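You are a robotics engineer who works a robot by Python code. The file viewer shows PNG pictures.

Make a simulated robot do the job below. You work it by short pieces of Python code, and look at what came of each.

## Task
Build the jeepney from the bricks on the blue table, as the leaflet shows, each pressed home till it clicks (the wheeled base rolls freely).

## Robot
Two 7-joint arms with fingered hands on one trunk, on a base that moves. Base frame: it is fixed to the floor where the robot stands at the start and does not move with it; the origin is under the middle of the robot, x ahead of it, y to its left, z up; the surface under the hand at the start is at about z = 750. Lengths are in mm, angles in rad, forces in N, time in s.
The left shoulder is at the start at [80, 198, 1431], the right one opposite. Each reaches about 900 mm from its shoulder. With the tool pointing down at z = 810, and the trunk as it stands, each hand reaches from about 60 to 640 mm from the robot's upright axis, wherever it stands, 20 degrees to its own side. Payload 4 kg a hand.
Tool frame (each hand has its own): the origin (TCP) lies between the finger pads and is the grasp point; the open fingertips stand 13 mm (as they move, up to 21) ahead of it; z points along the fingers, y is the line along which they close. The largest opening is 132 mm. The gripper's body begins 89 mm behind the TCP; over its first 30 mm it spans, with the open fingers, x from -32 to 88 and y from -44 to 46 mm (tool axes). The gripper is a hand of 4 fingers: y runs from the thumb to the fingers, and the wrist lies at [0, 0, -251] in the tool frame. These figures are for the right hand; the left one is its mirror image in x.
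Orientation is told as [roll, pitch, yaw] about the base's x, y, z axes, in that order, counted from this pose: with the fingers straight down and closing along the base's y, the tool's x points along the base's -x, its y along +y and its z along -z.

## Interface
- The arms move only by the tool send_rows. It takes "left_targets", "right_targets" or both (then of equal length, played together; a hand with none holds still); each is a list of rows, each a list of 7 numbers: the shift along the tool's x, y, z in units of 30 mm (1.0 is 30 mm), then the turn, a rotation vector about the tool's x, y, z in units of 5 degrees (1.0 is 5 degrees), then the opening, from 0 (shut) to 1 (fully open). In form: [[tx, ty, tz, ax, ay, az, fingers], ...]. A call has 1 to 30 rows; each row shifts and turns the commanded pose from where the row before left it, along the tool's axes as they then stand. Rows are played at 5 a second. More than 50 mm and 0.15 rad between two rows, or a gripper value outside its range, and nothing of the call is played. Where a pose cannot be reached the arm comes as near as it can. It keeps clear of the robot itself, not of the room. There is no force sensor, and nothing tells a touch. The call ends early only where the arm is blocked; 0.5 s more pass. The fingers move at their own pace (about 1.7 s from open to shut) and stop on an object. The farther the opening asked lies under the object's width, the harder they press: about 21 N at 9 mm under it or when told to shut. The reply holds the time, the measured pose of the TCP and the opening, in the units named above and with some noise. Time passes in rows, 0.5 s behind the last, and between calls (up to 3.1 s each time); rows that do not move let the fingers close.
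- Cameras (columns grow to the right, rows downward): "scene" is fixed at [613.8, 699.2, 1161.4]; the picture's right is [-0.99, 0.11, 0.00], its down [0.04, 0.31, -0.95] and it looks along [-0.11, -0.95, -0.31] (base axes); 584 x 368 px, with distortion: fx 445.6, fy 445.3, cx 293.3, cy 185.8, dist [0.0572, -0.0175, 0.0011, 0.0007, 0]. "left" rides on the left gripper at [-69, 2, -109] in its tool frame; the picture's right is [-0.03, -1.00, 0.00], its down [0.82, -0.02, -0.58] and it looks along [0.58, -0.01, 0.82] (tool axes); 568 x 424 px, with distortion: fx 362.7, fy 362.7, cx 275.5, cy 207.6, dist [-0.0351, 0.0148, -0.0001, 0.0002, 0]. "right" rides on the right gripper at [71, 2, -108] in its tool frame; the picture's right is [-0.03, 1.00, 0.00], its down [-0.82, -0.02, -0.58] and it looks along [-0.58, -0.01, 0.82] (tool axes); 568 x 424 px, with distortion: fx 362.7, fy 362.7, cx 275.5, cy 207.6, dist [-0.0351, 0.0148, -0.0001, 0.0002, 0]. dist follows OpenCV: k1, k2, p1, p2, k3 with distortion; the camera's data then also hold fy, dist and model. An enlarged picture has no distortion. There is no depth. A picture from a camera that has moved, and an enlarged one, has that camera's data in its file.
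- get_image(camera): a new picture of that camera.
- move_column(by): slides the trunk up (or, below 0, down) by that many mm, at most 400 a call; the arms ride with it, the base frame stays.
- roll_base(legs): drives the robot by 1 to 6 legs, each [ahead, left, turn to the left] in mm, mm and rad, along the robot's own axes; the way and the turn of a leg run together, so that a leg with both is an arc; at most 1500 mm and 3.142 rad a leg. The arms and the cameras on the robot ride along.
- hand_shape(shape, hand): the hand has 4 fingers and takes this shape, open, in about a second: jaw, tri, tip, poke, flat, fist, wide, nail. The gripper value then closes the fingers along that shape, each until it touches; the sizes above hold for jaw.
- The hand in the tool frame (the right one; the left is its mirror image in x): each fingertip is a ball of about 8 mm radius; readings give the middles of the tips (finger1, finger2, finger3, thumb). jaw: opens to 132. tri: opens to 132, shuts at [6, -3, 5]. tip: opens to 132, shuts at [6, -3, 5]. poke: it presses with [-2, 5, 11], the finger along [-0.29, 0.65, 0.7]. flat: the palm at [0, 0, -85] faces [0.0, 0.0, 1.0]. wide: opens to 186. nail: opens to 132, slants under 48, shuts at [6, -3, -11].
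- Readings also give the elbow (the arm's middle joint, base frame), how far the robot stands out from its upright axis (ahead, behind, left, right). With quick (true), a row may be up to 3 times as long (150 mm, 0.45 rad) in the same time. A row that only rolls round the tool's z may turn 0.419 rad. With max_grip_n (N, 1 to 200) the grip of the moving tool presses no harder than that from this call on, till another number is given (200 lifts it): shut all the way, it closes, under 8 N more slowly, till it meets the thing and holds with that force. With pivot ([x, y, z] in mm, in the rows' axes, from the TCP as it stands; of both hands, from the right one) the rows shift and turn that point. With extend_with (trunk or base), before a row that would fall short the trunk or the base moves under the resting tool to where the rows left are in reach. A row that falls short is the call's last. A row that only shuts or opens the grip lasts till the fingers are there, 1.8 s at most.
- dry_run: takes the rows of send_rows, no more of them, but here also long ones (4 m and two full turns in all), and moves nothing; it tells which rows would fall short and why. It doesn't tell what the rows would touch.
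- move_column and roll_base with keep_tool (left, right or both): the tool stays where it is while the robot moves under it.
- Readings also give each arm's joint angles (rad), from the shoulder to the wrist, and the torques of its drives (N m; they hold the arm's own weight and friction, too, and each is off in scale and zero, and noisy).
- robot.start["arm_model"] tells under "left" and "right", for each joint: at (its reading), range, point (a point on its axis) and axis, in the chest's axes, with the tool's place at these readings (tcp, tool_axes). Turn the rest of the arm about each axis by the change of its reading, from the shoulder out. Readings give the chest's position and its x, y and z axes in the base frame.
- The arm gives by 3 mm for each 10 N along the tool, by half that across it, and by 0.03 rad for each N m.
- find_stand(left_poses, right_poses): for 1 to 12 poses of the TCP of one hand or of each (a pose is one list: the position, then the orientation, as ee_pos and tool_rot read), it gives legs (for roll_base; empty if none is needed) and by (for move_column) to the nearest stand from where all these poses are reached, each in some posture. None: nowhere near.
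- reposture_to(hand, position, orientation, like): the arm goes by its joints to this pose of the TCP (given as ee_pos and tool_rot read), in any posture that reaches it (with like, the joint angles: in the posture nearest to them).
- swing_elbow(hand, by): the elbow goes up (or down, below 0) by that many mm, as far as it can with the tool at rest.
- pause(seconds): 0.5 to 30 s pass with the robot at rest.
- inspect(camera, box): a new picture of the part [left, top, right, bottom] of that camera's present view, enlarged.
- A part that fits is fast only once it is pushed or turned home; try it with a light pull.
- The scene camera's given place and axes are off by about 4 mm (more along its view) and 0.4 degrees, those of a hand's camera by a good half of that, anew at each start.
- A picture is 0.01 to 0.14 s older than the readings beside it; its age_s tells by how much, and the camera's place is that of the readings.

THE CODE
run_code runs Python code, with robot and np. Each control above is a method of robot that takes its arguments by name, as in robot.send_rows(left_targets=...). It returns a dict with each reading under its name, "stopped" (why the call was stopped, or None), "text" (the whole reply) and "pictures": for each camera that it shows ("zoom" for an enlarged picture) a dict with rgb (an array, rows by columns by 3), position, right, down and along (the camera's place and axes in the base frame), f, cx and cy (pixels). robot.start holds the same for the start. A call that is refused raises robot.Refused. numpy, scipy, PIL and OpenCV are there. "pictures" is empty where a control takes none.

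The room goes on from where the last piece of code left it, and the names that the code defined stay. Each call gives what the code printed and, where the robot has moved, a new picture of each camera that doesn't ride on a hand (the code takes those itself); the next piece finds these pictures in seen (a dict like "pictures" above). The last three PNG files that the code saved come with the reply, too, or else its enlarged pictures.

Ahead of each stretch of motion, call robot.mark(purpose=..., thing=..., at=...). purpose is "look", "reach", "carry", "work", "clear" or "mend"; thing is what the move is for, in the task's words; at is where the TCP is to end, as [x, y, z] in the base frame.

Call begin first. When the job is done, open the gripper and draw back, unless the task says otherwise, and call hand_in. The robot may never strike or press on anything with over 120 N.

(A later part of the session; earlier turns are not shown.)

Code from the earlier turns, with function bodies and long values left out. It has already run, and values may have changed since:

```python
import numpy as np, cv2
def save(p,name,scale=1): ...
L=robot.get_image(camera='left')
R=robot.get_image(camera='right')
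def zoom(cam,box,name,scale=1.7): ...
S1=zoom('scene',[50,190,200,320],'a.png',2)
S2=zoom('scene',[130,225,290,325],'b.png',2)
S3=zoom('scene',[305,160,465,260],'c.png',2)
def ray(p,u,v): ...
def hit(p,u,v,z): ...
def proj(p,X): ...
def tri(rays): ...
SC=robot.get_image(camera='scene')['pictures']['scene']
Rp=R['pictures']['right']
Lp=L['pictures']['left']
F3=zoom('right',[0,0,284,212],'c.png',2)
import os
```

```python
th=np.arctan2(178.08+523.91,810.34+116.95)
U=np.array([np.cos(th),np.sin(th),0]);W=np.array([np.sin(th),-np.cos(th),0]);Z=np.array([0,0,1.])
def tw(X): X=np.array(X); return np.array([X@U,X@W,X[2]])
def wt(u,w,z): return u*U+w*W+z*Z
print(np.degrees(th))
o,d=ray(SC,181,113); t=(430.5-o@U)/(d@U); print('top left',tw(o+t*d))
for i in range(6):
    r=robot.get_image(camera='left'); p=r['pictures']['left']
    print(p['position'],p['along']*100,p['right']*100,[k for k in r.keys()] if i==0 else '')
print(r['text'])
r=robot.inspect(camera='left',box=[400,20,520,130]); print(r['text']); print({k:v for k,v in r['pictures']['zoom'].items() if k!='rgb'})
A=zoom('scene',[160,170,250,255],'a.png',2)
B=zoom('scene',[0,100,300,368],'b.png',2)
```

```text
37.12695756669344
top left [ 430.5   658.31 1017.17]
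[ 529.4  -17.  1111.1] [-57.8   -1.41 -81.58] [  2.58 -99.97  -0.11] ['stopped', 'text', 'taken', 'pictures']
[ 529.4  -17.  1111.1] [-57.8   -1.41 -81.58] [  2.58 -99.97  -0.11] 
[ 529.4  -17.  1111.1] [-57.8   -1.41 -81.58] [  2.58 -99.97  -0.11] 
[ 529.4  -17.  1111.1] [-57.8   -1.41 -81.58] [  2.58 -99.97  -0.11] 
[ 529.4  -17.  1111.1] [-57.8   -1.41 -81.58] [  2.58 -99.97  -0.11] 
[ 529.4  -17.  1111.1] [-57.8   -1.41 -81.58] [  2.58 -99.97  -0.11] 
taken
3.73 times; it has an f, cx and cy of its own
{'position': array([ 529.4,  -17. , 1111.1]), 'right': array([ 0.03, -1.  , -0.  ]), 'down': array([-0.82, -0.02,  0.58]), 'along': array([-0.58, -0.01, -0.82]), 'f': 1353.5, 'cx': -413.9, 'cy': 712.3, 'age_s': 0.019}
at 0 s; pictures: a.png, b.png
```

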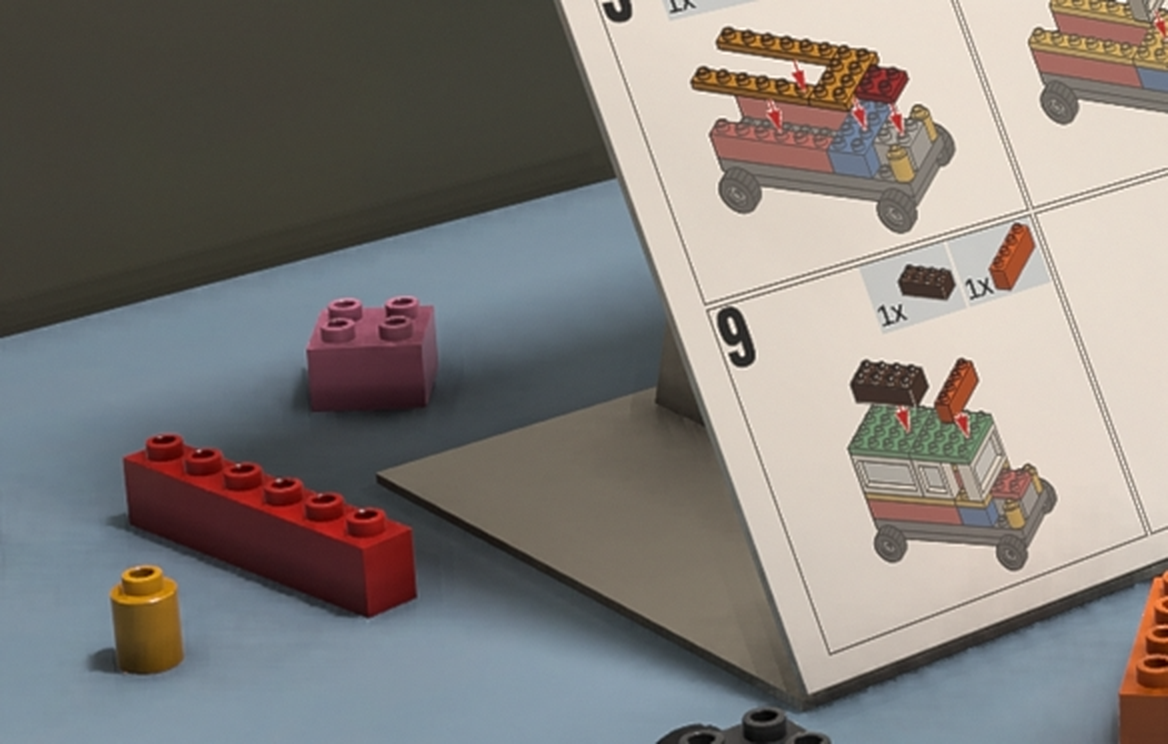

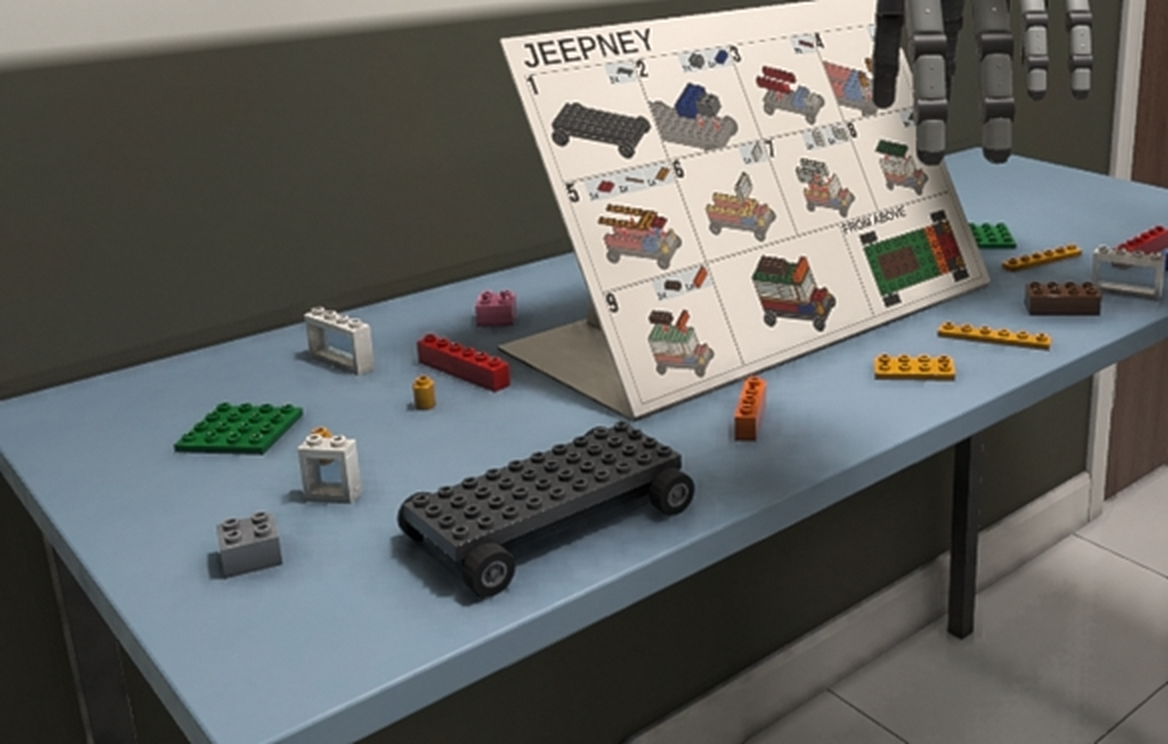

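```python
lib=r'''
import numpy as np, cv2
from PIL import Image
from scipy.spatial.transform import Rotation as Rot
from scipy.ndimage import map_coordinates
P=16.0; DIM=dict(ro=4.8,ri=3.1,hs=3.5,gap=0.1)
def Rz(a): return Rot.from_rotvec([0,0,a]).as_matrix()
def mkT(p,R=None,yaw=None):
    T=np.eye(4); T[:3,3]=p
    if R is not None: T[:3,:3]=R
    if yaw is not None: T[:3,:3]=Rz(yaw)
    return T
def inv(T):
    I=np.eye(4); I[:3,:3]=T[:3,:3].T; I[:3,3]=-T[:3,:3].T@T[:3,3]; return I
def ap(T,X): return np.asarray(X,float)@T[:3,:3].T+T[:3,3]
def dT(v): return mkT(v[:3],Rot.from_rotvec(v[3:6]).as_matrix())
def v6(T): return np.r_[T[:3,3],np.degrees(Rot.from_matrix(T[:3,:3]).as_rotvec())]
def yawof(T): return np.arctan2(T[1,0],T[0,0])
def camT(p):
    R=np.array([p['right'],p['down'],p['along']],float).T
    u,s,vt=np.linalg.svd(R); return mkT(p['position'],u@vt)
class View:
    def __init__(s,p,T=None,blur=1.0):
        s.p=p; s.rgb=p['rgb']; s.T=camT(p) if T is None else T
        s.f=p['f']; s.fy=p.get('fy',p['f']); s.cx=p['cx']; s.cy=p['cy']; s.dist=p.get('dist',None)
        g=np.sqrt(s.rgb.astype(np.float32)/255.)*255
        g=cv2.GaussianBlur(g,(0,0),blur)
        s.gx=cv2.Sobel(g,cv2.CV_32F,1,0,ksize=3)/8; s.gy=cv2.Sobel(g,cv2.CV_32F,0,1,ksize=3)/8
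        s.h,s.w=g.shape[:2]; s.caps=[]
    def proj(s,X,T=None):
        C=ap(inv(s.T if T is None else T),np.atleast_2d(X)); x=C[:,0]/C[:,2]; y=C[:,1]/C[:,2]
        if s.dist is not None:
            k1,k2,p1,p2,k3=s.dist; r2=x*x+y*y; q=1+k1*r2+k2*r2**2+k3*r2**3
            x,y=x*q+2*p1*x*y+p2*(r2+2*x*x),y*q+p1*(r2+2*y*y)+2*p2*x*y
        return np.stack([s.cx+s.f*x,s.cy+s.fy*y],1)
    def ray(s,u,v):
        if s.dist is not None:
            K=np.array([[s.f,0,s.cx],[0,s.fy,s.cy],[0,0,1]]); xy=cv2.undistortPoints(np.array([[[u,v]]],float),K,np.array(s.dist,float))[0,0]
        else: xy=((u-s.cx)/s.f,(v-s.cy)/s.f)
        d=s.T[:3,:3]@np.array([xy[0],xy[1],1.]); return s.T[:3,3].copy(),d/np.linalg.norm(d)
    def hit(s,u,v,z):
        o,d=s.ray(u,v); return o+d*(z-o[2])/d[2]
    def grad(s,uv,n):
        sh=uv.shape[:-1]; mx=uv[...,0].reshape(len(uv),-1).astype(np.float32); my=uv[...,1].reshape(len(uv),-1).astype(np.float32)
        gx=cv2.remap(s.gx,mx,my,cv2.INTER_CUBIC); gy=cv2.remap(s.gy,mx,my,cv2.INTER_CUBIC)
        g=gx*n[:,0,None,None]+gy*n[:,1,None,None]
        return np.linalg.norm(g,axis=-1).reshape(sh)
class Part:
    def __init__(s,name,nx,ny,H,T=None,rnd=False,bottom=True):
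        s.name=name;s.nx=nx;s.ny=ny;s.H=H;s.T=np.eye(4) if T is None else T;s.rnd=rnd;s.bottom=bottom
    def studs(s): return np.array([[(i-(s.nx-1)/2)*P,(j-(s.ny-1)/2)*P] for i in range(s.nx) for j in range(s.ny)])
    def half(s): return s.nx*P/2-DIM['gap'],s.ny*P/2-DIM['gap']
    def edges(s,c,step=1.2):
        # c: camera in part frame. returns points, tangents, kinds
        a,b=s.half(); H=s.H; X=[];D=[];K=[]
        def line(p,q,k):
            p=np.array(p,float);q=np.array(q,float);n=max(2,int(np.linalg.norm(q-p)/step)); t=(np.arange(n)+.5)/n
            X.append(p+t[:,None]*(q-p));D.append(np.tile((q-p)/np.linalg.norm(q-p),(n,1)));K.append(np.full(n,k))
        def circ(x,y,r,z,k,front=False):
            n=max(10,int(2*np.pi*r/step)); t=(np.arange(n)+.5)/n*2*np.pi; e=np.stack([np.cos(t),np.sin(t),0*t],1)
            p=np.array([x,y,z])+r*e; d=np.stack([-np.sin(t),np.cos(t),0*t],1)
            m=np.ones(n,bool)
            if front:
                v=c-p; v[:,2]=0; m=(v*e).sum(1)/np.linalg.norm(v,axis=1)>0.15
            X.append(p[m]);D.append(d[m]);K.append(np.full(m.sum(),k))
        def sil(x,y,r,z0,z1,k):
            v=c[:2]-[x,y]; L=np.linalg.norm(v)
            if L<2*r: return
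            a0=np.arctan2(v[1],v[0]); da=np.arccos(r/L)
            for g in(a0+da,a0-da): line([x+r*np.cos(g),y+r*np.sin(g),z0],[x+r*np.cos(g),y+r*np.sin(g),z1],k)
        if s.rnd:
            circ(0,0,a,H,0); circ(0,0,a,0,2,True); sil(0,0,a,0,H,1)
        else:
            vis={(0,1):c[0]>a,(0,-1):c[0]<-a,(1,1):c[1]>b,(1,-1):c[1]<-b}
            for g in(1,-1):
                line([g*a,-b,H],[g*a,b,H],0); line([-a,g*b,H],[a,g*b,H],0)
                if s.bottom and vis[(0,g)]: line([g*a,-b,0],[g*a,b,0],2)
                if s.bottom and vis[(1,g)]: line([-a,g*b,0],[a,g*b,0],2)
                for h in(1,-1):
                    if vis[(0,g)] or vis[(1,h)]: line([g*a,h*b,0],[g*a,h*b,H],1)
        for x,y in s.studs():
            circ(x,y,DIM['ro'],H+DIM['hs'],3); circ(x,y,DIM['ri'],H+DIM['hs'],4); circ(x,y,DIM['ro'],H,5,True); sil(x,y,DIM['ro'],H,H+DIM['hs'],6)
        return np.vstack(X),np.vstack(D),np.concatenate(K)
    def occl(s,Xw,cw,m=-0.12):
        Ti=inv(s.T); X=ap(Ti,Xw); c=ap(Ti,cw); d=c-X; d[np.abs(d)<1e-9]=1e-9
        a,b=s.half(); out=np.zeros(len(X),bool)
        def cyl(xy,r,z0,z1):
            t0=(z0-X[:,2])/d[:,2];t1=(z1-X[:,2])/d[:,2];lo=np.clip(np.minimum(t0,t1),0,1)[:,None];hi=np.clip(np.maximum(t0,t1),0,1)[:,None]
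            e=xy[None]-X[:,None,:2]; t=np.clip((e*d[:,None,:2]).sum(2)/(d[:,:2]**2).sum(1)[:,None],lo,hi)
            return ((np.linalg.norm(e-t[...,None]*d[:,None,:2],axis=2)<r)&(hi>lo)).any(1)
        if s.rnd: out|=cyl(np.zeros((1,2)),a+m,-m,s.H+m)
        else:
            lo=np.array([-a-m,-b-m,-m]);hi=np.array([a+m,b+m,s.H+m]); t0=(lo-X)/d;t1=(hi-X)/d
            tn=np.minimum(t0,t1).max(1);tf=np.maximum(t0,t1).min(1); out|=(tf>np.maximum(tn,0))&(tn<1)
        out|=cyl(s.studs(),DIM['ro']+m,s.H,s.H+DIM['hs']+m)
        return out
def capocc(X,c,caps):
    out=np.zeros(len(X),bool); d=c-X; L2=(d*d).sum(1)
    for p,q,r in caps:
        for t in np.linspace(0,1,max(2,int(np.linalg.norm(np.array(q)-p)/3))):
            s=p+(np.array(q)-p)*t; k=np.clip(((s-X)*d).sum(1)/L2,0,1); out|=np.linalg.norm(X+k[:,None]*d-s,axis=1)<r
    return out
def samples(v,part,others=(),step=1.2,kinds=None):
    c=v.T[:3,3]; X,D,K=part.edges(ap(inv(part.T),c),step); Xw=ap(part.T,X); uv=v.proj(Xw)
    m=(uv[:,0]>3)&(uv[:,0]<v.w-4)&(uv[:,1]>3)&(uv[:,1]<v.h-4)&(ap(inv(v.T),Xw)[:,2]>10)
    if kinds is not None: m&=np.isin(K,kinds)
    X,D,K,Xw=X[m],D[m],K[m],Xw[m]
    if len(X)==0: return X,D,K
    o=part.occl(Xw,c)
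    for q in others:
        if q is not part: o|=q.occl(Xw,c,0.3)
    o|=capocc(Xw,c,v.caps)
    return X[~o],D[~o],K[~o]
def normals(v,T,X,D):
    uv=v.proj(ap(T,X)); t=v.proj(ap(T,X+0.05*D))-uv; t/=np.linalg.norm(t,axis=1)[:,None]+1e-12
    return uv,np.stack([-t[:,1],t[:,0]],1)
def match(v,T,X,D,rng,thr=1.2):
    uv,n=normals(v,T,X,D); ss=np.arange(-np.ceil(rng)-1,np.ceil(rng)+1.01,0.5)
    g=v.grad(uv[:,None]+ss[None,:,None]*n[:,None],n)
    pk=(g[:,1:-1]>=g[:,:-2])&(g[:,1:-1]>g[:,2:])&(g[:,1:-1]>thr)
    sc=np.where(pk,np.sqrt(g[:,1:-1])*np.exp(-0.5*(ss[1:-1]/(0.7*rng))**2),0); k=sc.argmax(1)+1; i=np.arange(len(X)); ok=sc.max(1)>0
    a,b,c=g[i,k-1],g[i,k],g[i,k+1]; off=ss[k]+0.5*np.clip(0.5*(a-c)/(a-2*b+c-1e-9),-1,1)
    return uv+off[:,None]*n,n,np.where(ok,np.minimum(b/5,1),0)
def coarse(views,part,others=(),r=8,dr=1.0,ya=6,dy=2):
    S=[(v,)+samples(v,part,others,2.0) for v in views]; best=(-1,None)
    g=np.arange(-r,r+.01,dr); G=np.array([[x,y,0] for x in g for y in g])
    for yw in (np.arange(-ya,ya+.01,dy) if ya else [0]):
        T=part.T@mkT([0,0,0],yaw=np.radians(yw)); sc=np.zeros(len(G))
        for v,X,D,K in S:
            if len(X)<5: continue
            uv,n=normals(v,T,X,D); Xw=ap(T,X); Gw=G@part.T[:3,:3].T
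            q=v.proj((Xw[:,None]+Gw[None]).reshape(-1,3)).reshape(len(X),len(G),2)
            sc+=np.sqrt(np.minimum(v.grad(q,n),25)).sum(0)
        k=sc.argmax()
        if sc[k]>best[0]: best=(sc[k],part.T@mkT(G[k],yaw=np.radians(yw)))
    part.T=best[1]
def fit(views,part,others=(),dof=(0,1,5),rngs=(1.5,1,0.7,0.5,0.4,0.4),kinds=None,step=1.0,group=None,prior=None):
    # rngs in mm; group: further parts that move rigidly with part
    dof=list(dof); G=[part]+list(group or []); rel=[inv(part.T)@q.T for q in G]; T00=part.T.copy()
    for rg in rngs:
        M=[]
        for v in views:
            k=v.f/np.linalg.norm(part.T[:3,3]-v.T[:3,3])
            for q,Tr in zip(G,rel):
                X,D,K=samples(v,q,list(others)+G,step,kinds)
                if len(X)<3: continue
                t,n,w=match(v,q.T,X,D,max(rg*k,1.5)); M.append((v,ap(Tr,X),t,n,w,max(rg*k,1.5)))
        for it in range(3):
            res=lambda T:np.concatenate([((v.proj(ap(T,X))-t)*n).sum(1) for v,X,t,n,w,s in M])
            r=res(part.T); w=np.concatenate([m[4] for m in M]); s=np.concatenate([np.full(len(m[4]),m[5]) for m in M])
            w=w/(1+(r/(0.35*s))**2)
            J=np.stack([(res(part.T@dT(np.eye(6)[d]*1e-4))-r)/1e-4 for d in dof],1)
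            A=J.T@(J*w[:,None]); b=-J.T@(w*r)
            if prior is not None:
                e=v6(inv(T00)@part.T); e[3:]=np.radians(e[3:]); pr=np.array(prior,float); pr[3:]=np.radians(pr[3:]); L=(3/pr[dof])**2
                A=A+np.diag(L); b=b-L*e[dof]
            dx=np.linalg.solve(A+1e-6*np.eye(len(dof)),b); d6=np.zeros(6); d6[dof]=dx; part.T=part.T@dT(d6)
            for q,Tr in zip(G,rel): q.T=part.T@Tr
    rms=np.sqrt((w*r*r).sum()/w.sum()); sd=np.sqrt(np.diag(np.linalg.inv(A)))*rms*3
    sd=np.array([x if d<3 else np.degrees(x) for x,d in zip(sd,dof)])
    return dict(n=len(r),inl=round(float(((np.abs(r)<1.0)&(w>0)).mean()),2),rms=round(float(rms),2),sd=sd)
def overlay(v,parts,name=None,scale=2,others=(),col=(0,255,0),step=1.0):
    im=np.array(Image.fromarray(v.rgb).resize((int(v.w*scale),int(v.h*scale)),Image.LANCZOS))
    for q in parts:
        X,D,K=samples(v,q,list(parts)+list(others),step)
        if len(X)==0: continue
        for u in (v.proj(ap(q.T,X))+0.5)*scale-0.5: cv2.circle(im,(int(round(u[0]*16)),int(round(u[1]*16))),14,col,-1,cv2.LINE_AA,4)
    if name: Image.fromarray(im).save(name)
    return im
'''
open('vis.py','w').write(lib); exec(lib)
def init2(v,a,b,z,name,nx,ny,H,**k):
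    A=v.hit(a[0]/2,a[1]/2,z+H+3.5);B=v.hit(b[0]/2,b[1]/2,z+H+3.5); q=Part(name,nx,ny,H,**k)
    st=q.studs(); ang=np.arctan2(*(B-A)[1::-1])-np.arctan2(*(st[-1]-st[0])[::-1]); c=(A+B)/2; c[2]=z
    q.T=mkT(c,yaw=ang); return q
V1,V2,V3=View(S1),View(S2),View(S3)
PT={}
def add(v,a,b,name,nx,ny,H,z=750,**k):
    q=init2(v,a,b,z,name,nx,ny,H,**k); PT[name]=q; return q
add(V2,(168,403),(810,271),'base',10,4,9.6,z=773)
add(V1,(348,558),(416,570),'gray',2,2,19.2)
add(V1,(335,319),(401,383),'green1',4,4,6.4)
add(V1,(521,385),(570,387),'win2a',2,1,38.4)
add(V1,(529,121),(606,146),'win4a',4,1,38.4)
add(V1,(759,176),(892,225),'red1',6,1,19.2)
add(V1,(878,86),(912,97),'pink',2,2,19.2)
add(V1,(532,369),(532,369),'round1',1,1,19.2,rnd=True)
add(V1,(745,262),(745,262),'round2',1,1,19.2,rnd=True)
add(V2,(1047,88),(1026,160),'orange',4,1,19.2)
add(V3,(111,523),(266,503),'yp24',4,2,6.4)
add(V3,(280,417),(525,446),'y16a',6,1,6.4)
add(V3,(449,247),(604,211),'y16b',6,1,6.4)
add(V3,(515,325),(647,310),'brown',4,2,19.2)
add(V3,(688,216),(824,234),'win4b',4,1,38.4)
add(V3,(738,209),(837,162),'red2',6,1,19.2)
add(V3,(921,229),(958,196),'blue',4,2,19.2)
def show(q): 
    t=tw(q.T[:3,3]); return '%-7s u %.1f w %.1f z %.1f  yaw(vs u) %.1f'%(q.name,*t,(np.degrees(yawof(q.T)-th)+180)%360-180)
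for q in PT.values(): print(show(q))
overlay(V1,list(PT.values()),'a.png');overlay(V2,list(PT.values()),'b.png');_=overlay(V3,list(PT.values()),'c.png')
```

```text
base    u 552.6 w 423.7 z 773.0  yaw(vs u) 142.6
gray    u 702.9 w 514.6 z 750.0  yaw(vs u) 74.9
green1  u 645.6 w 686.6 z 750.0  yaw(vs u) 43.1
win2a   u 635.9 w 552.6 z 750.0  yaw(vs u) 131.4
win4a   u 538.1 w 758.1 z 750.0  yaw(vs u) 102.4
red1    u 477.1 w 669.9 z 750.0  yaw(vs u) 99.3
pink    u 395.1 w 757.4 z 750.0  yaw(vs u) 54.2
round1  u 619.6 w 606.2 z 750.0  yaw(vs u) -37.1
round2  u 526.9 w 637.1 z 750.0  yaw(vs u) -37.1
orange  u 365.6 w 446.7 z 750.0  yaw(vs u) 41.8
yp24    u 212.2 w 422.8 z 750.0  yaw(vs u) 135.3
y16a    u 112.9 w 419.5 z 750.0  yaw(vs u) 118.1
y16b    u -86.3 w 515.1 z 750.0  yaw(vs u) 169.2
brown   u 10.9 w 422.3 z 750.0  yaw(vs u) 135.1
win4b   u -68.7 w 405.8 z 750.0  yaw(vs u) 111.4
red2    u -171.3 w 454.9 z 750.0  yaw(vs u) -175.6
blue    u -183.1 w 396.9 z 750.0  yaw(vs u) 174.9
at 0 s; pictures: a.png, b.png, c.png
```

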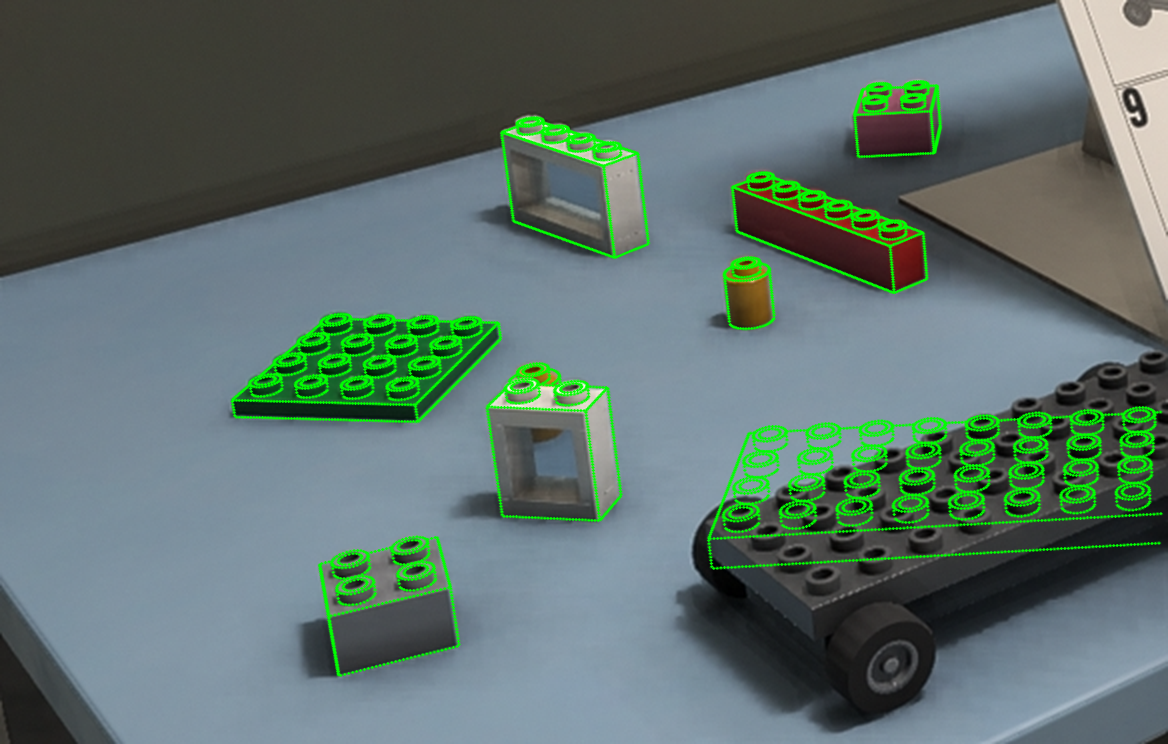

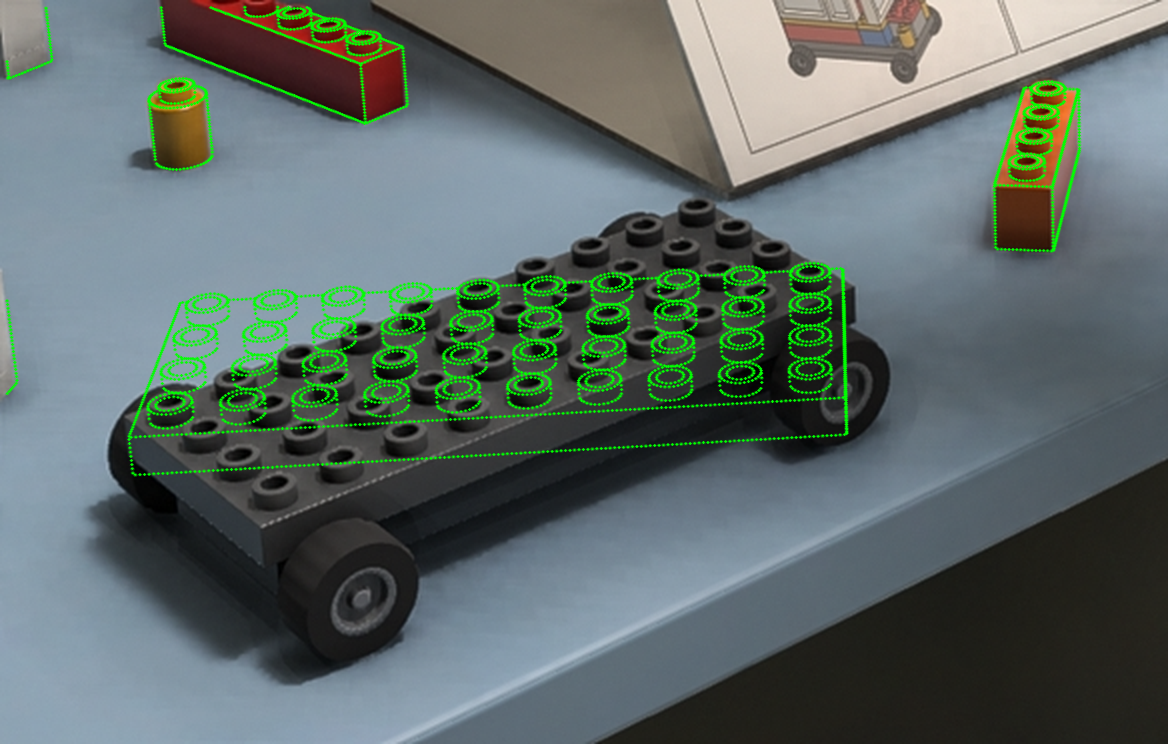

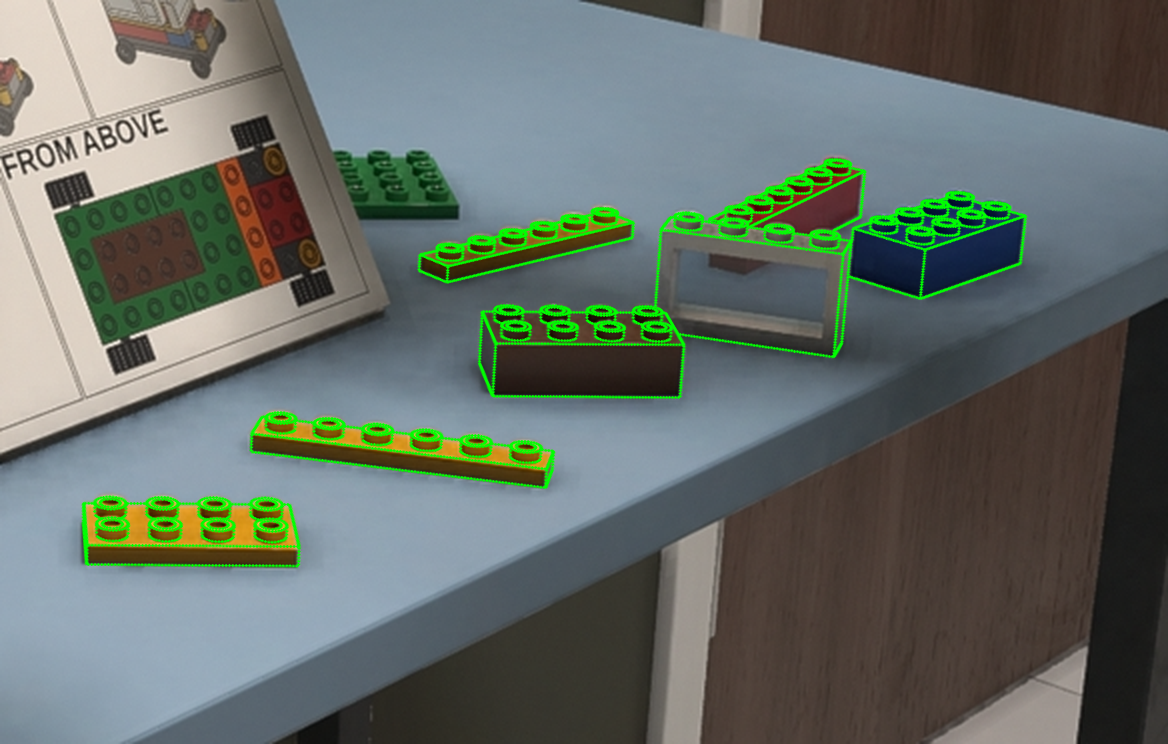

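```python
add(V2,(697,207),(273,485),'base',10,4,9.6,z=773)
B=PT['base']
print(fit([V2],B,dof=(0,1,2,5),kinds=(0,3,4,5,6))); print(show(B))
VS=[V1,V2,V3]
for q in PT.values():
    if q is B: continue
    print(q.name,fit(VS,q,PT.values(),dof=(0,1) if q.rnd else (0,1,5)),show(q))
VF=View(F3)
g=add(VF,(44,35),(346,300),'green2',4,4,6.4); print(fit([VF],g,dof=(0,1,2,5)),show(g))
def kindres(v,q,others=(),rng=0.6):
    X,D,K=samples(v,q,others,0.7); k=v.f/np.linalg.norm(q.T[:3,3]-v.T[:3,3])
    t,n,w=match(v,q.T,X,D,rng*k); uv,_=normals(v,q.T,X,D); r=((t-uv)*n).sum(1)/k
    return {int(kk):round(float(np.median(r[(K==kk)&(w>0.3)])),2) for kk in np.unique(K) if ((K==kk)&(w>0.3)).sum()>3}
print(kindres(VF,g),kindres(V2,B))
overlay(VF,[g],'a.png');_=overlay(V2,[B],'b.png')
zb=zoom('scene',[140,262,210,318],'c.png',2)
```

```text
{'n': 3085, 'inl': 0.65, 'rms': 0.51, 'sd': array([0.22, 0.39, 0.24, 0.05])}
base    u 552.5 w 423.7 z 773.3  yaw(vs u) -0.6
gray {'n': 451, 'inl': 0.81, 'rms': 0.43, 'sd': array([0.13, 0.06, 0.33])} gray    u 703.4 w 514.6 z 750.0  yaw(vs u) 74.5
green1 {'n': 1425, 'inl': 0.84, 'rms': 0.45, 'sd': array([0.09, 0.07, 0.15])} green1  u 645.8 w 687.4 z 750.0  yaw(vs u) 43.1
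win2a {'n': 393, 'inl': 0.89, 'rms': 0.37, 'sd': array([0.09, 0.13, 0.41])} win2a   u 636.5 w 552.2 z 750.0  yaw(vs u) 129.6
win4a {'n': 620, 'inl': 0.73, 'rms': 0.45, 'sd': array([0.21, 0.14, 0.21])} win4a   u 538.5 w 758.9 z 750.0  yaw(vs u) 101.7
red1 {'n': 1239, 'inl': 0.87, 'rms': 0.39, 'sd': array([0.09, 0.06, 0.1 ])} red1    u 477.4 w 670.1 z 750.0  yaw(vs u) 99.0
pink {'n': 483, 'inl': 0.78, 'rms': 0.47, 'sd': array([0.3 , 0.11, 0.51])} pink    u 396.3 w 756.8 z 750.0  yaw(vs u) 52.9
round1 {'n': 72, 'inl': 0.74, 'rms': 0.45, 'sd': array([0.23, 0.44])} round1  u 621.1 w 604.8 z 750.0  yaw(vs u) -37.1
round2 {'n': 334, 'inl': 0.74, 'rms': 0.63, 'sd': array([0.17, 0.32])} round2  u 528.0 w 636.3 z 750.0  yaw(vs u) -37.1
orange {'n': 545, 'inl': 0.83, 'rms': 0.44, 'sd': array([0.16, 0.05, 0.15])} orange  u 365.9 w 446.8 z 750.0  yaw(vs u) 41.6
yp24 {'n': 789, 'inl': 0.79, 'rms': 0.48, 'sd': array([0.07, 0.13, 0.31])} yp24    u 212.6 w 422.4 z 750.0  yaw(vs u) 133.5
y16a {'n': 698, 'inl': 0.85, 'rms': 0.49, 'sd': array([0.1 , 0.15, 0.3 ])} y16a    u 113.7 w 419.3 z 750.0  yaw(vs u) 117.6
y16b {'n': 698, 'inl': 0.82, 'rms': 0.44, 'sd': array([0.16, 0.14, 0.25])} y16b    u -87.0 w 515.5 z 750.0  yaw(vs u) 169.7
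brown {'n': 816, 'inl': 0.8, 'rms': 0.47, 'sd': array([0.08, 0.17, 0.33])} brown   u 10.9 w 422.5 z 750.0  yaw(vs u) 135.7
win4b {'n': 564, 'inl': 0.72, 'rms': 0.51, 'sd': array([0.11, 0.26, 0.67])} win4b   u -68.5 w 405.6 z 750.0  yaw(vs u) 111.3
red2 {'n': 580, 'inl': 0.8, 'rms': 0.46, 'sd': array([0.26, 0.12, 0.21])} red2    u -172.2 w 455.2 z 750.0  yaw(vs u) -173.9
blue {'n': 806, 'inl': 0.84, 'rms': 0.47, 'sd': array([0.18, 0.12, 0.27])} blue    u -183.7 w 397.3 z 750.0  yaw(vs u) 175.7
{'n': 1347, 'inl': 0.59, 'rms': 0.55, 'sd': array([0.11, 0.26, 0.46, 0.09])} green2  u -94.1 w 596.9 z 749.9  yaw(vs u) -42.9
{0: -0.57, 1: -0.23, 2: -0.02, 3: 0.05, 4: -0.05, 5: 0.34, 6: 0.16} {0: -0.42, 1: 0.01, 2: -0.62, 3: -0.07, 4: -0.53, 5: 0.08, 6: -0.03}
at 0 s; pictures: a.png, b.png, c.png
```

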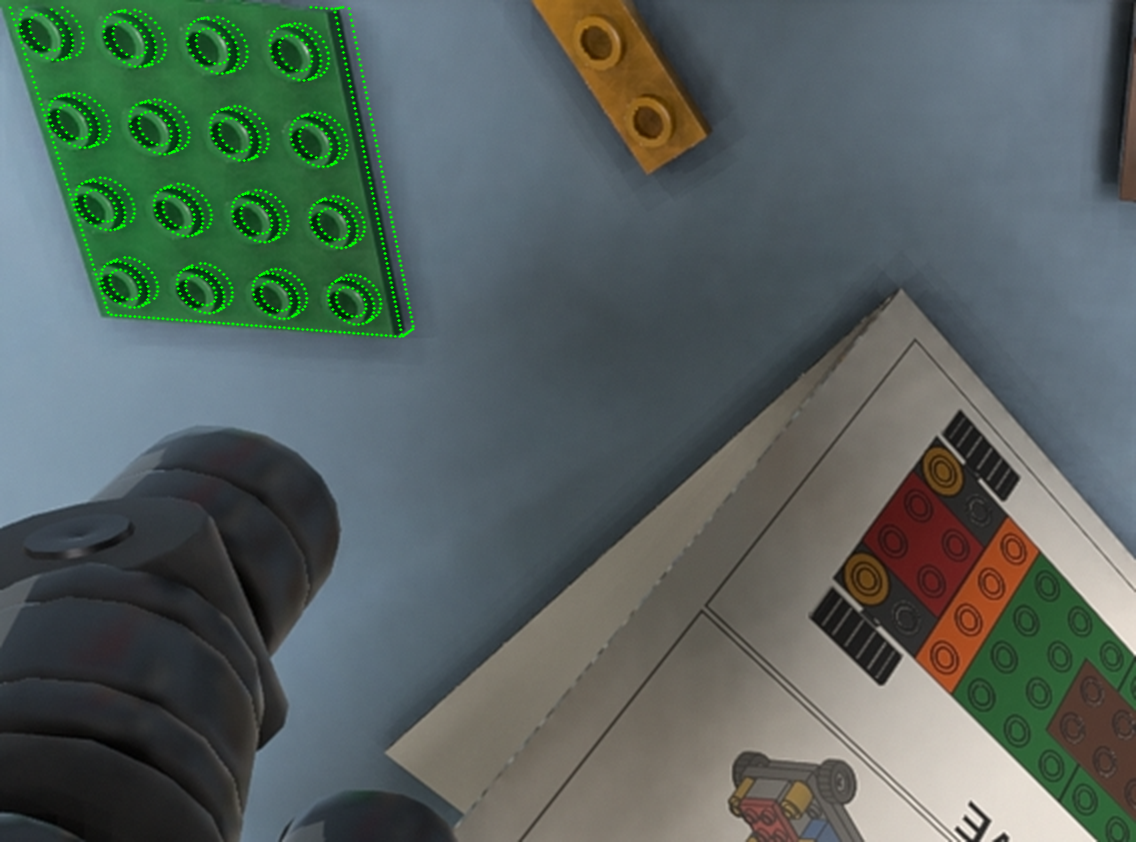

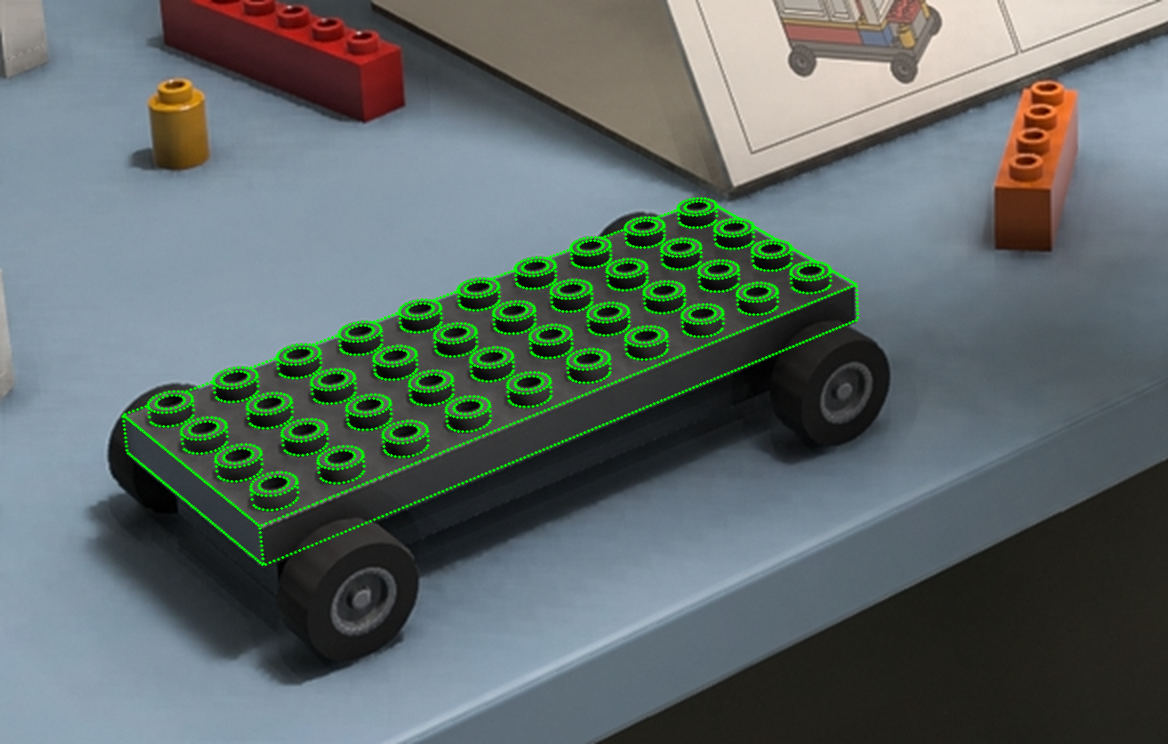

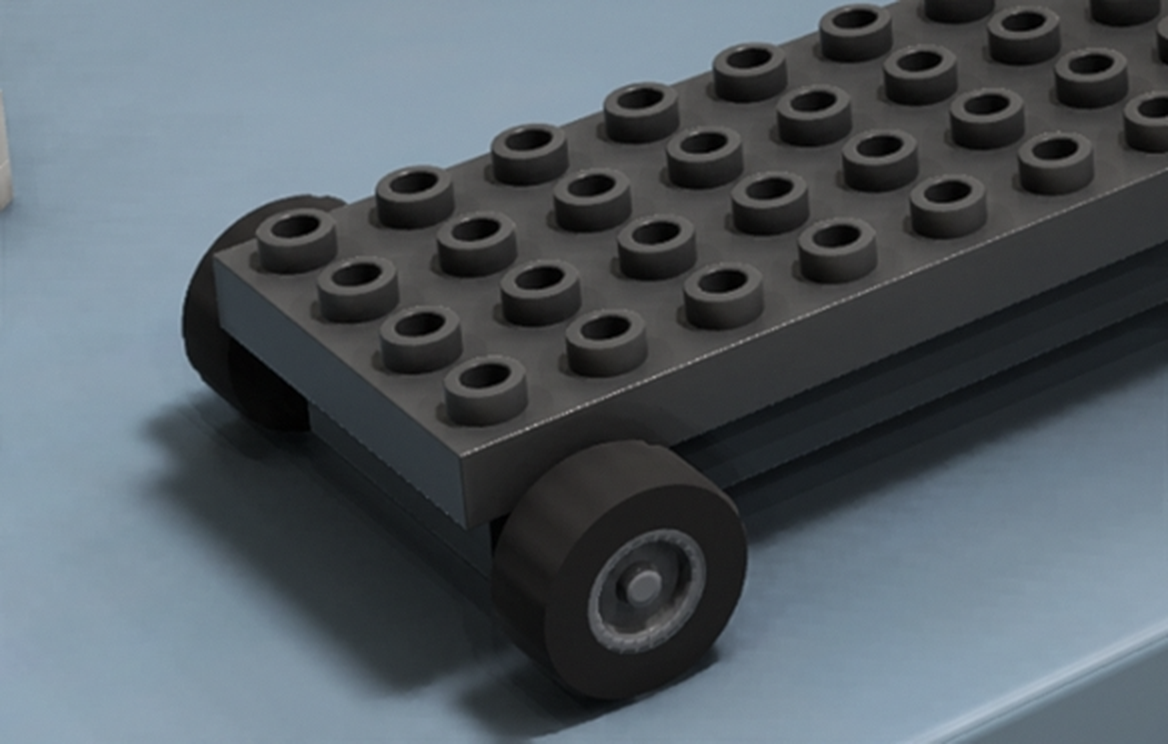

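```python
from scipy.optimize import minimize
def score(views,q,others=(),kinds=None,step=0.8):
    tot=0;n=0
    for v in views:
        X,D,K=samples(v,q,others,step,kinds)
        if len(X)<3: continue
        uv,nn=normals(v,q.T,X,D); g=np.sqrt(v.grad(uv[:,None],nn)[:,0]); tot+=g.sum(); n+=len(g)
    return tot/max(n,1)
zg=robot.inspect(camera='right',box=[0,0,112,90])['pictures']['zoom']; VG=View(zg,blur=1.3)
coarse([VG],g,r=3,dr=0.4,ya=2,dy=1); print(fit([VG],g,dof=(0,1,2,5),rngs=(0.8,0.6,0.4,0.4)),show(g)); print(kindres(VG,g))
VB=View(zb,blur=1.3); print(fit([VB],B,dof=(0,1,2,5),rngs=(0.8,0.6,0.4,0.4),kinds=(0,3,4,5,6)),show(B)); print(kindres(VB,B))
for key,vals in dict(ri=np.arange(2.4,3.4,.1),ro=np.arange(4.4,5.1,.1),hs=np.arange(3.0,4.2,.15),gap=np.arange(0,0.7,.1)).items():
    old=DIM[key]; out=[]
    for x in vals:
        DIM[key]=x; kk={'ri':(4,),'ro':(3,5,6),'hs':(0,3,4,5),'gap':(0,1,2)}[key]
        out.append((round(x,2),round(score([VG],g,kinds=kk),2),round(score([VB],B,kinds=kk),2)))
    DIM[key]=old; print(key,[tuple(float(y) for y in o) for o in out])
overlay(VG,[g],'a.png');_=overlay(VB,[B],'b.png')
# wheel hub
o,d=VB.ray(643/2,582/2); Ti=inv(B.T); o=ap(Ti,o); d=Ti[:3,:3]@d
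for y in (46,48,50): print(y, o+d*(y-o[1])/d[1], o+d*(-y-o[1])/d[1])
```

```text
{'n': 1387, 'inl': 0.6, 'rms': 0.67, 'sd': array([0.05, 0.12, 0.21, 0.04])} green2  u -94.9 w 598.6 z 750.1  yaw(vs u) -42.9
{0: -0.16, 1: 0.14, 2: 0.01, 3: -0.28, 4: -0.17, 5: 0.0, 6: -0.03}
{'n': 2049, 'inl': 0.59, 'rms': 0.61, 'sd': array([0.24, 0.45, 0.28, 0.05])} base    u 552.3 w 424.1 z 773.2  yaw(vs u) -0.6
{0: 0.08, 1: 0.19, 2: -0.6, 3: -0.05, 4: -0.27, 5: 0.38, 6: 0.07}
ri [(2.4, 2.25, 5.85), (2.5, 2.6, 6.08), (2.6, 3.05, 6.24), (2.7, 3.58, 6.32), (2.8, 4.06, 6.31), (2.9, 4.36, 6.2), (3.0, 4.44, 6.0), (3.1, 4.29, 5.71), (3.2, 3.93, 5.33), (3.3, 3.43, 4.87)]
ro [(4.4, 2.83, 3.21), (4.5, 2.99, 3.4), (4.6, 3.05, 3.54), (4.7, 3.03, 3.64), (4.8, 2.91, 3.67), (4.9, 2.73, 3.65), (5.0, 2.48, 3.6)]
hs [(3.0, 3.07, 3.49), (3.15, 3.18, 3.58), (3.3, 3.28, 3.88), (3.45, 3.39, 4.11), (3.6, 3.49, 4.2), (3.75, 3.57, 4.13), (3.9, 3.61, 3.91), (4.05, 3.61, 3.55), (4.2, 3.55, 3.34)]
gap [(0.0, 3.79, 2.52), (0.1, 3.9, 2.45), (0.2, 3.78, 2.37), (0.3, 3.48, 2.25), (0.4, 3.08, 2.11), (0.5, 2.61, 1.97), (0.6, 2.12, 1.83)]
46 [64.93 46.   -7.96] [ 18.38 -46.   -72.03]
48 [65.94 48.   -6.57] [ 17.37 -48.   -73.43]
50 [66.95 50.   -5.17] [ 16.35 -50.   -74.82]
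at 0 s; pictures: a.png, b.png
```

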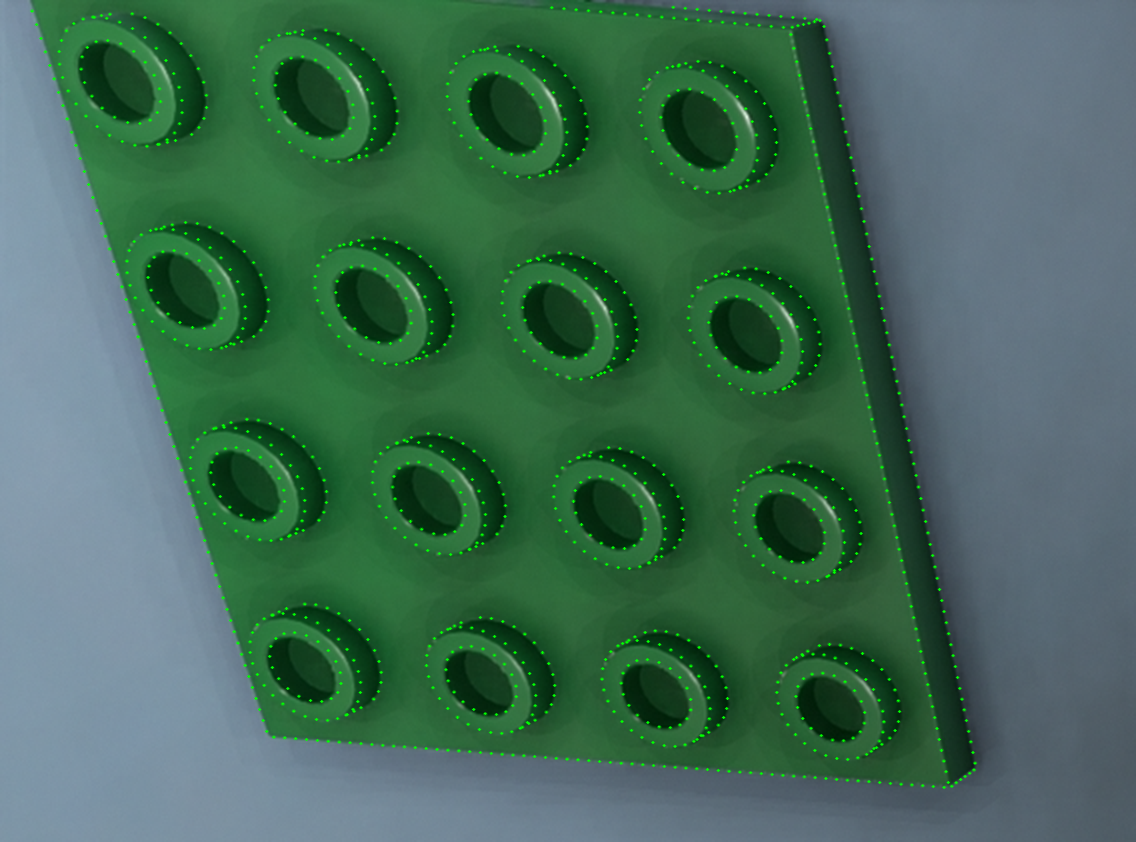

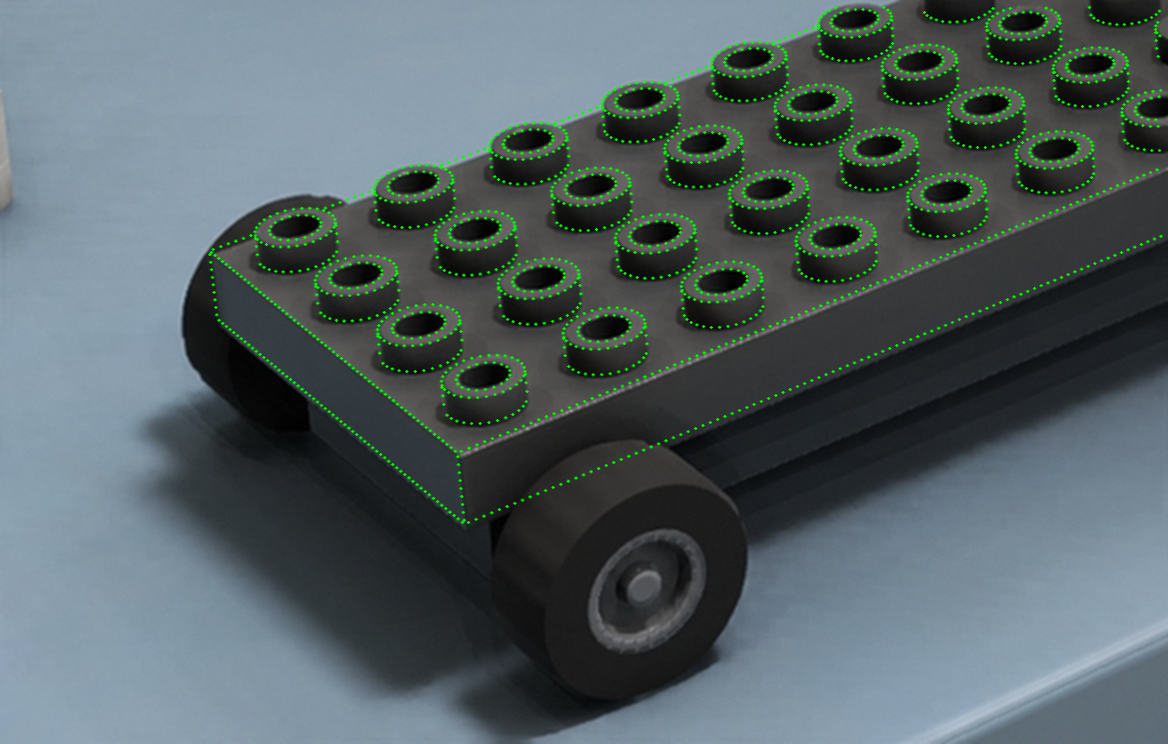

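```python
DIM.update(ro=4.72,ri=2.9,hs=3.7,gap=0.1)
R0=np.diag([-1.,1,-1])
def rpy2R(r): return Rot.from_euler('xyz',r).as_matrix()@R0
def R2rpy(R): return Rot.from_matrix(R@R0).as_euler('xyz')
def meas(r,h): return mkT(r[h+'_ee_pos'],rpy2R(r[h+'_tool_rot']))
def down(p,yaw): return mkT(p,Rz(yaw)@R0)
def pose6(T): return [float(x) for x in np.r_[T[:3,3],R2rpy(T[:3,:3])]]
AM=robot.start['arm_model']
def fk(h,q,chest):
    m=AM[h]; T=np.eye(4); pts=[]
    for k in range(7):
        p=np.array(m['point'][k]);a=np.array(m['axis'][k]); pts.append(ap(chest@T,p))
        R=Rot.from_rotvec(a/np.linalg.norm(a)*(q[k]-m['at'][k])).as_matrix(); T=T@mkT(p-R@p,R)
    return chest@T@mkT(m['tcp'],np.array(m['tool_axes']).T),np.array(pts)
from scipy.optimize import least_squares
def ik(h,Tg,chest,q0):
    rg=np.array(AM[h]['range'])
    def f(q):
        T,_=fk(h,q,chest); return np.r_[T[:3,3]-Tg[:3,3],300*Rot.from_matrix(T[:3,:3]@Tg[:3,:3].T).as_rotvec(),0.5*(q-q0)]
    s=least_squares(f,np.clip(q0,rg[:,0]+.02,rg[:,1]-.02),bounds=(rg[:,0]+.01,rg[:,1]-.01),max_nfev=60)
    return s.x,np.linalg.norm(s.fun[:6])
HD=th-np.pi/2
def chestT(u0,w0,z): return mkT(wt(u0,w0,z),yaw=HD)
q0={h:np.array(AM[h]['at']) for h in AM}
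tests={'right':[(-184,397,760),(-95,598,758),(510,448,795),(510,400,795),(585,424,795),(585,424,870),(585,424,930),(366,447,760),(113,419,758)],
 'left':[(703,515,760),(538,759,780),(646,687,758),(477,670,760),(616,424,795),(510,400,795),(550,424,870),(550,424,930),(366,447,760)]}
for (u0,w0,z) in [(330,120,1430),(330,120,1350),(330,120,1280),(330,160,1330)]:
    print(u0,w0,z)
    for h in tests:
        out=[]
        for t in tests[h]:
            q,e=ik(h,down(wt(*t),HD),chestT(u0,w0,z),q0[h]); out.append(round(float(e),1))
        print('  ',h,out)
poses={h:[pose6(down(wt(*t),HD)) for t in tests[h]] for h in tests}
r=robot.find_stand(left_poses=poses['left'],right_poses=poses['right']); print(r['text'])
```

```text
330 120 1430
   right [0.0, 0.0, 0.0, 0.0, 0.0, 0.0, 0.0, 0.0, 0.0]
   left [0.0, 34.4, 7.3, 0.0, 0.0, 0.0, 0.0, 0.0, 0.0]
330 120 1350
   right [0.0, 0.0, 0.0, 0.0, 0.0, 0.0, 0.0, 0.0, 0.0]
   left [0.0, 0.0, 0.0, 0.0, 0.0, 0.0, 0.0, 0.0, 0.0]
330 120 1280
   right [0.0, 0.0, 0.0, 0.0, 0.0, 0.0, 0.0, 0.0, 0.0]
   left [0.0, 0.0, 0.0, 0.0, 0.0, 0.0, 0.0, 3.2, 0.0]
330 160 1330
   right [0.0, 0.0, 0.0, 0.0, 0.0, 0.0, 0.0, 0.0, 0.0]
   left [0.0, 0.0, 0.0, 0.0, 0.0, 0.0, 0.0, 0.0, 0.0]
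legs: None
by: None
at 0 s; pictures: scene
```

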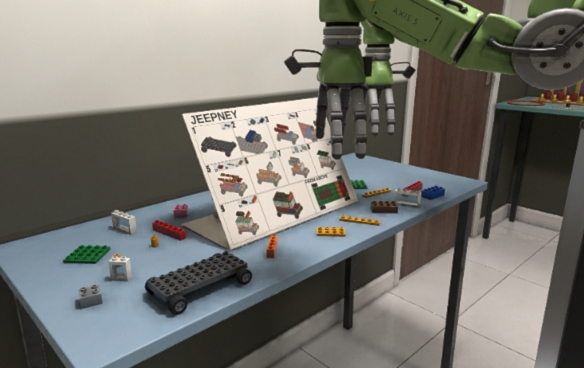

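```python
def fs(**k):
    r=robot.find_stand(**k); print(r['text'].replace('\n',' | ')); return r
fs(right_poses=poses['right']); fs(left_poses=poses['left'])
fs(right_poses=poses['right'][:4]); fs(right_poses=poses['right'][2:7])
fs(right_poses=[poses['right'][4]])
for h in tests:
    for t in tests[h]:
        ch=chestT(330,120,1350); q,e=ik(h,down(wt(*t),HD),ch,q0[h]); _,pts=fk(h,q,ch); print(h,t,q,'elbow',tw(pts[3]).round())
```

```text
legs: [[150.0, 225.0, 0.0]] | by: -300.0
legs: [[300.0, -75.0, 0.0], [0.0, 0.0, -1.047]] | by: -100.0
legs: [[75.0, 75.0, 0.0]] | by: -300.0
legs: [[225.0, 150.0, 0.0]] | by: -100.0
legs: [[225.0, 150.0, 0.0]] | by: -100.0
right (-184, 397, 760) [ 1.01 -0.16  0.54  1.2   0.63 -1.93 -1.95] elbow [  75.  235. 1042.]
right (-95, 598, 758) [ 0.52  0.21  0.39  0.9   0.57 -1.81 -1.52] elbow [  55.  336. 1068.]
right (510, 448, 795) [-0.99  0.08  0.6   0.92  0.64 -1.95  0.05] elbow [ 255.  279. 1074.]
right (510, 400, 795) [-1.08 -0.04  0.67  0.99  0.65 -1.98  0.16] elbow [ 240.  255. 1068.]
right (585, 424, 795) [-1.11  0.36  0.42  0.74  0.58 -1.84  0.12] elbow [ 314.  289. 1098.]
right (585, 424, 870) [-1.11  0.26  0.65  0.81  0.73 -2.12  0.27] elbow [ 310.  287. 1113.]
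right (585, 424, 930) [-1.11  0.22  0.85  0.76  0.85 -2.32  0.39] elbow [ 313.  288. 1137.]
right (366, 447, 760) [-0.75 -0.35  0.71  1.21  0.62 -1.91 -0.2 ] elbow [ 158.  224. 1048.]
right (113, 419, 758) [ 0.09 -0.73  0.68  1.58  0.59 -1.86 -1.07] elbow [ 141.  117. 1055.]
left (703, 515, 760) [ 0.5  -0.08  0.28  1.45  2.47  2.02 -2.75] elbow [ 555.  246. 1025.]
left (538, 759, 780) [ 0.02  0.95 -0.15  0.44  2.71  1.48 -2.02] elbow [ 533.  481. 1163.]
left (646, 687, 758) [ 0.24  0.51  0.07  0.86  2.61  1.74 -2.34] elbow [ 576.  397. 1083.]
left (477, 670, 760) [-0.11  0.37  0.13  1.03  2.56  1.84 -2.04] elbow [ 510.  369. 1063.]
left (616, 424, 795) [ 0.37 -0.47  0.33  1.89  2.38  2.17 -2.7 ] elbow [ 505.  138. 1029.]
left (510, 400, 795) [-0.09 -0.57  0.27  2.01  2.41  2.13 -2.21] elbow [ 538.   94. 1037.]
left (550, 424, 870) [ 0.1  -0.57  0.48  2.05  2.1   2.57 -2.71] elbow [ 522.  130. 1038.]
left (550, 424, 930) [ 0.1  -0.81  0.96  1.9   1.89  2.81 -2.91] elbow [ 523.  138. 1074.]
left (366, 447, 760) [-0.58 -0.26  0.24  1.68  2.46  2.05 -1.68] elbow [ 534.  190. 1019.]
at 0 s; pictures: scene
```

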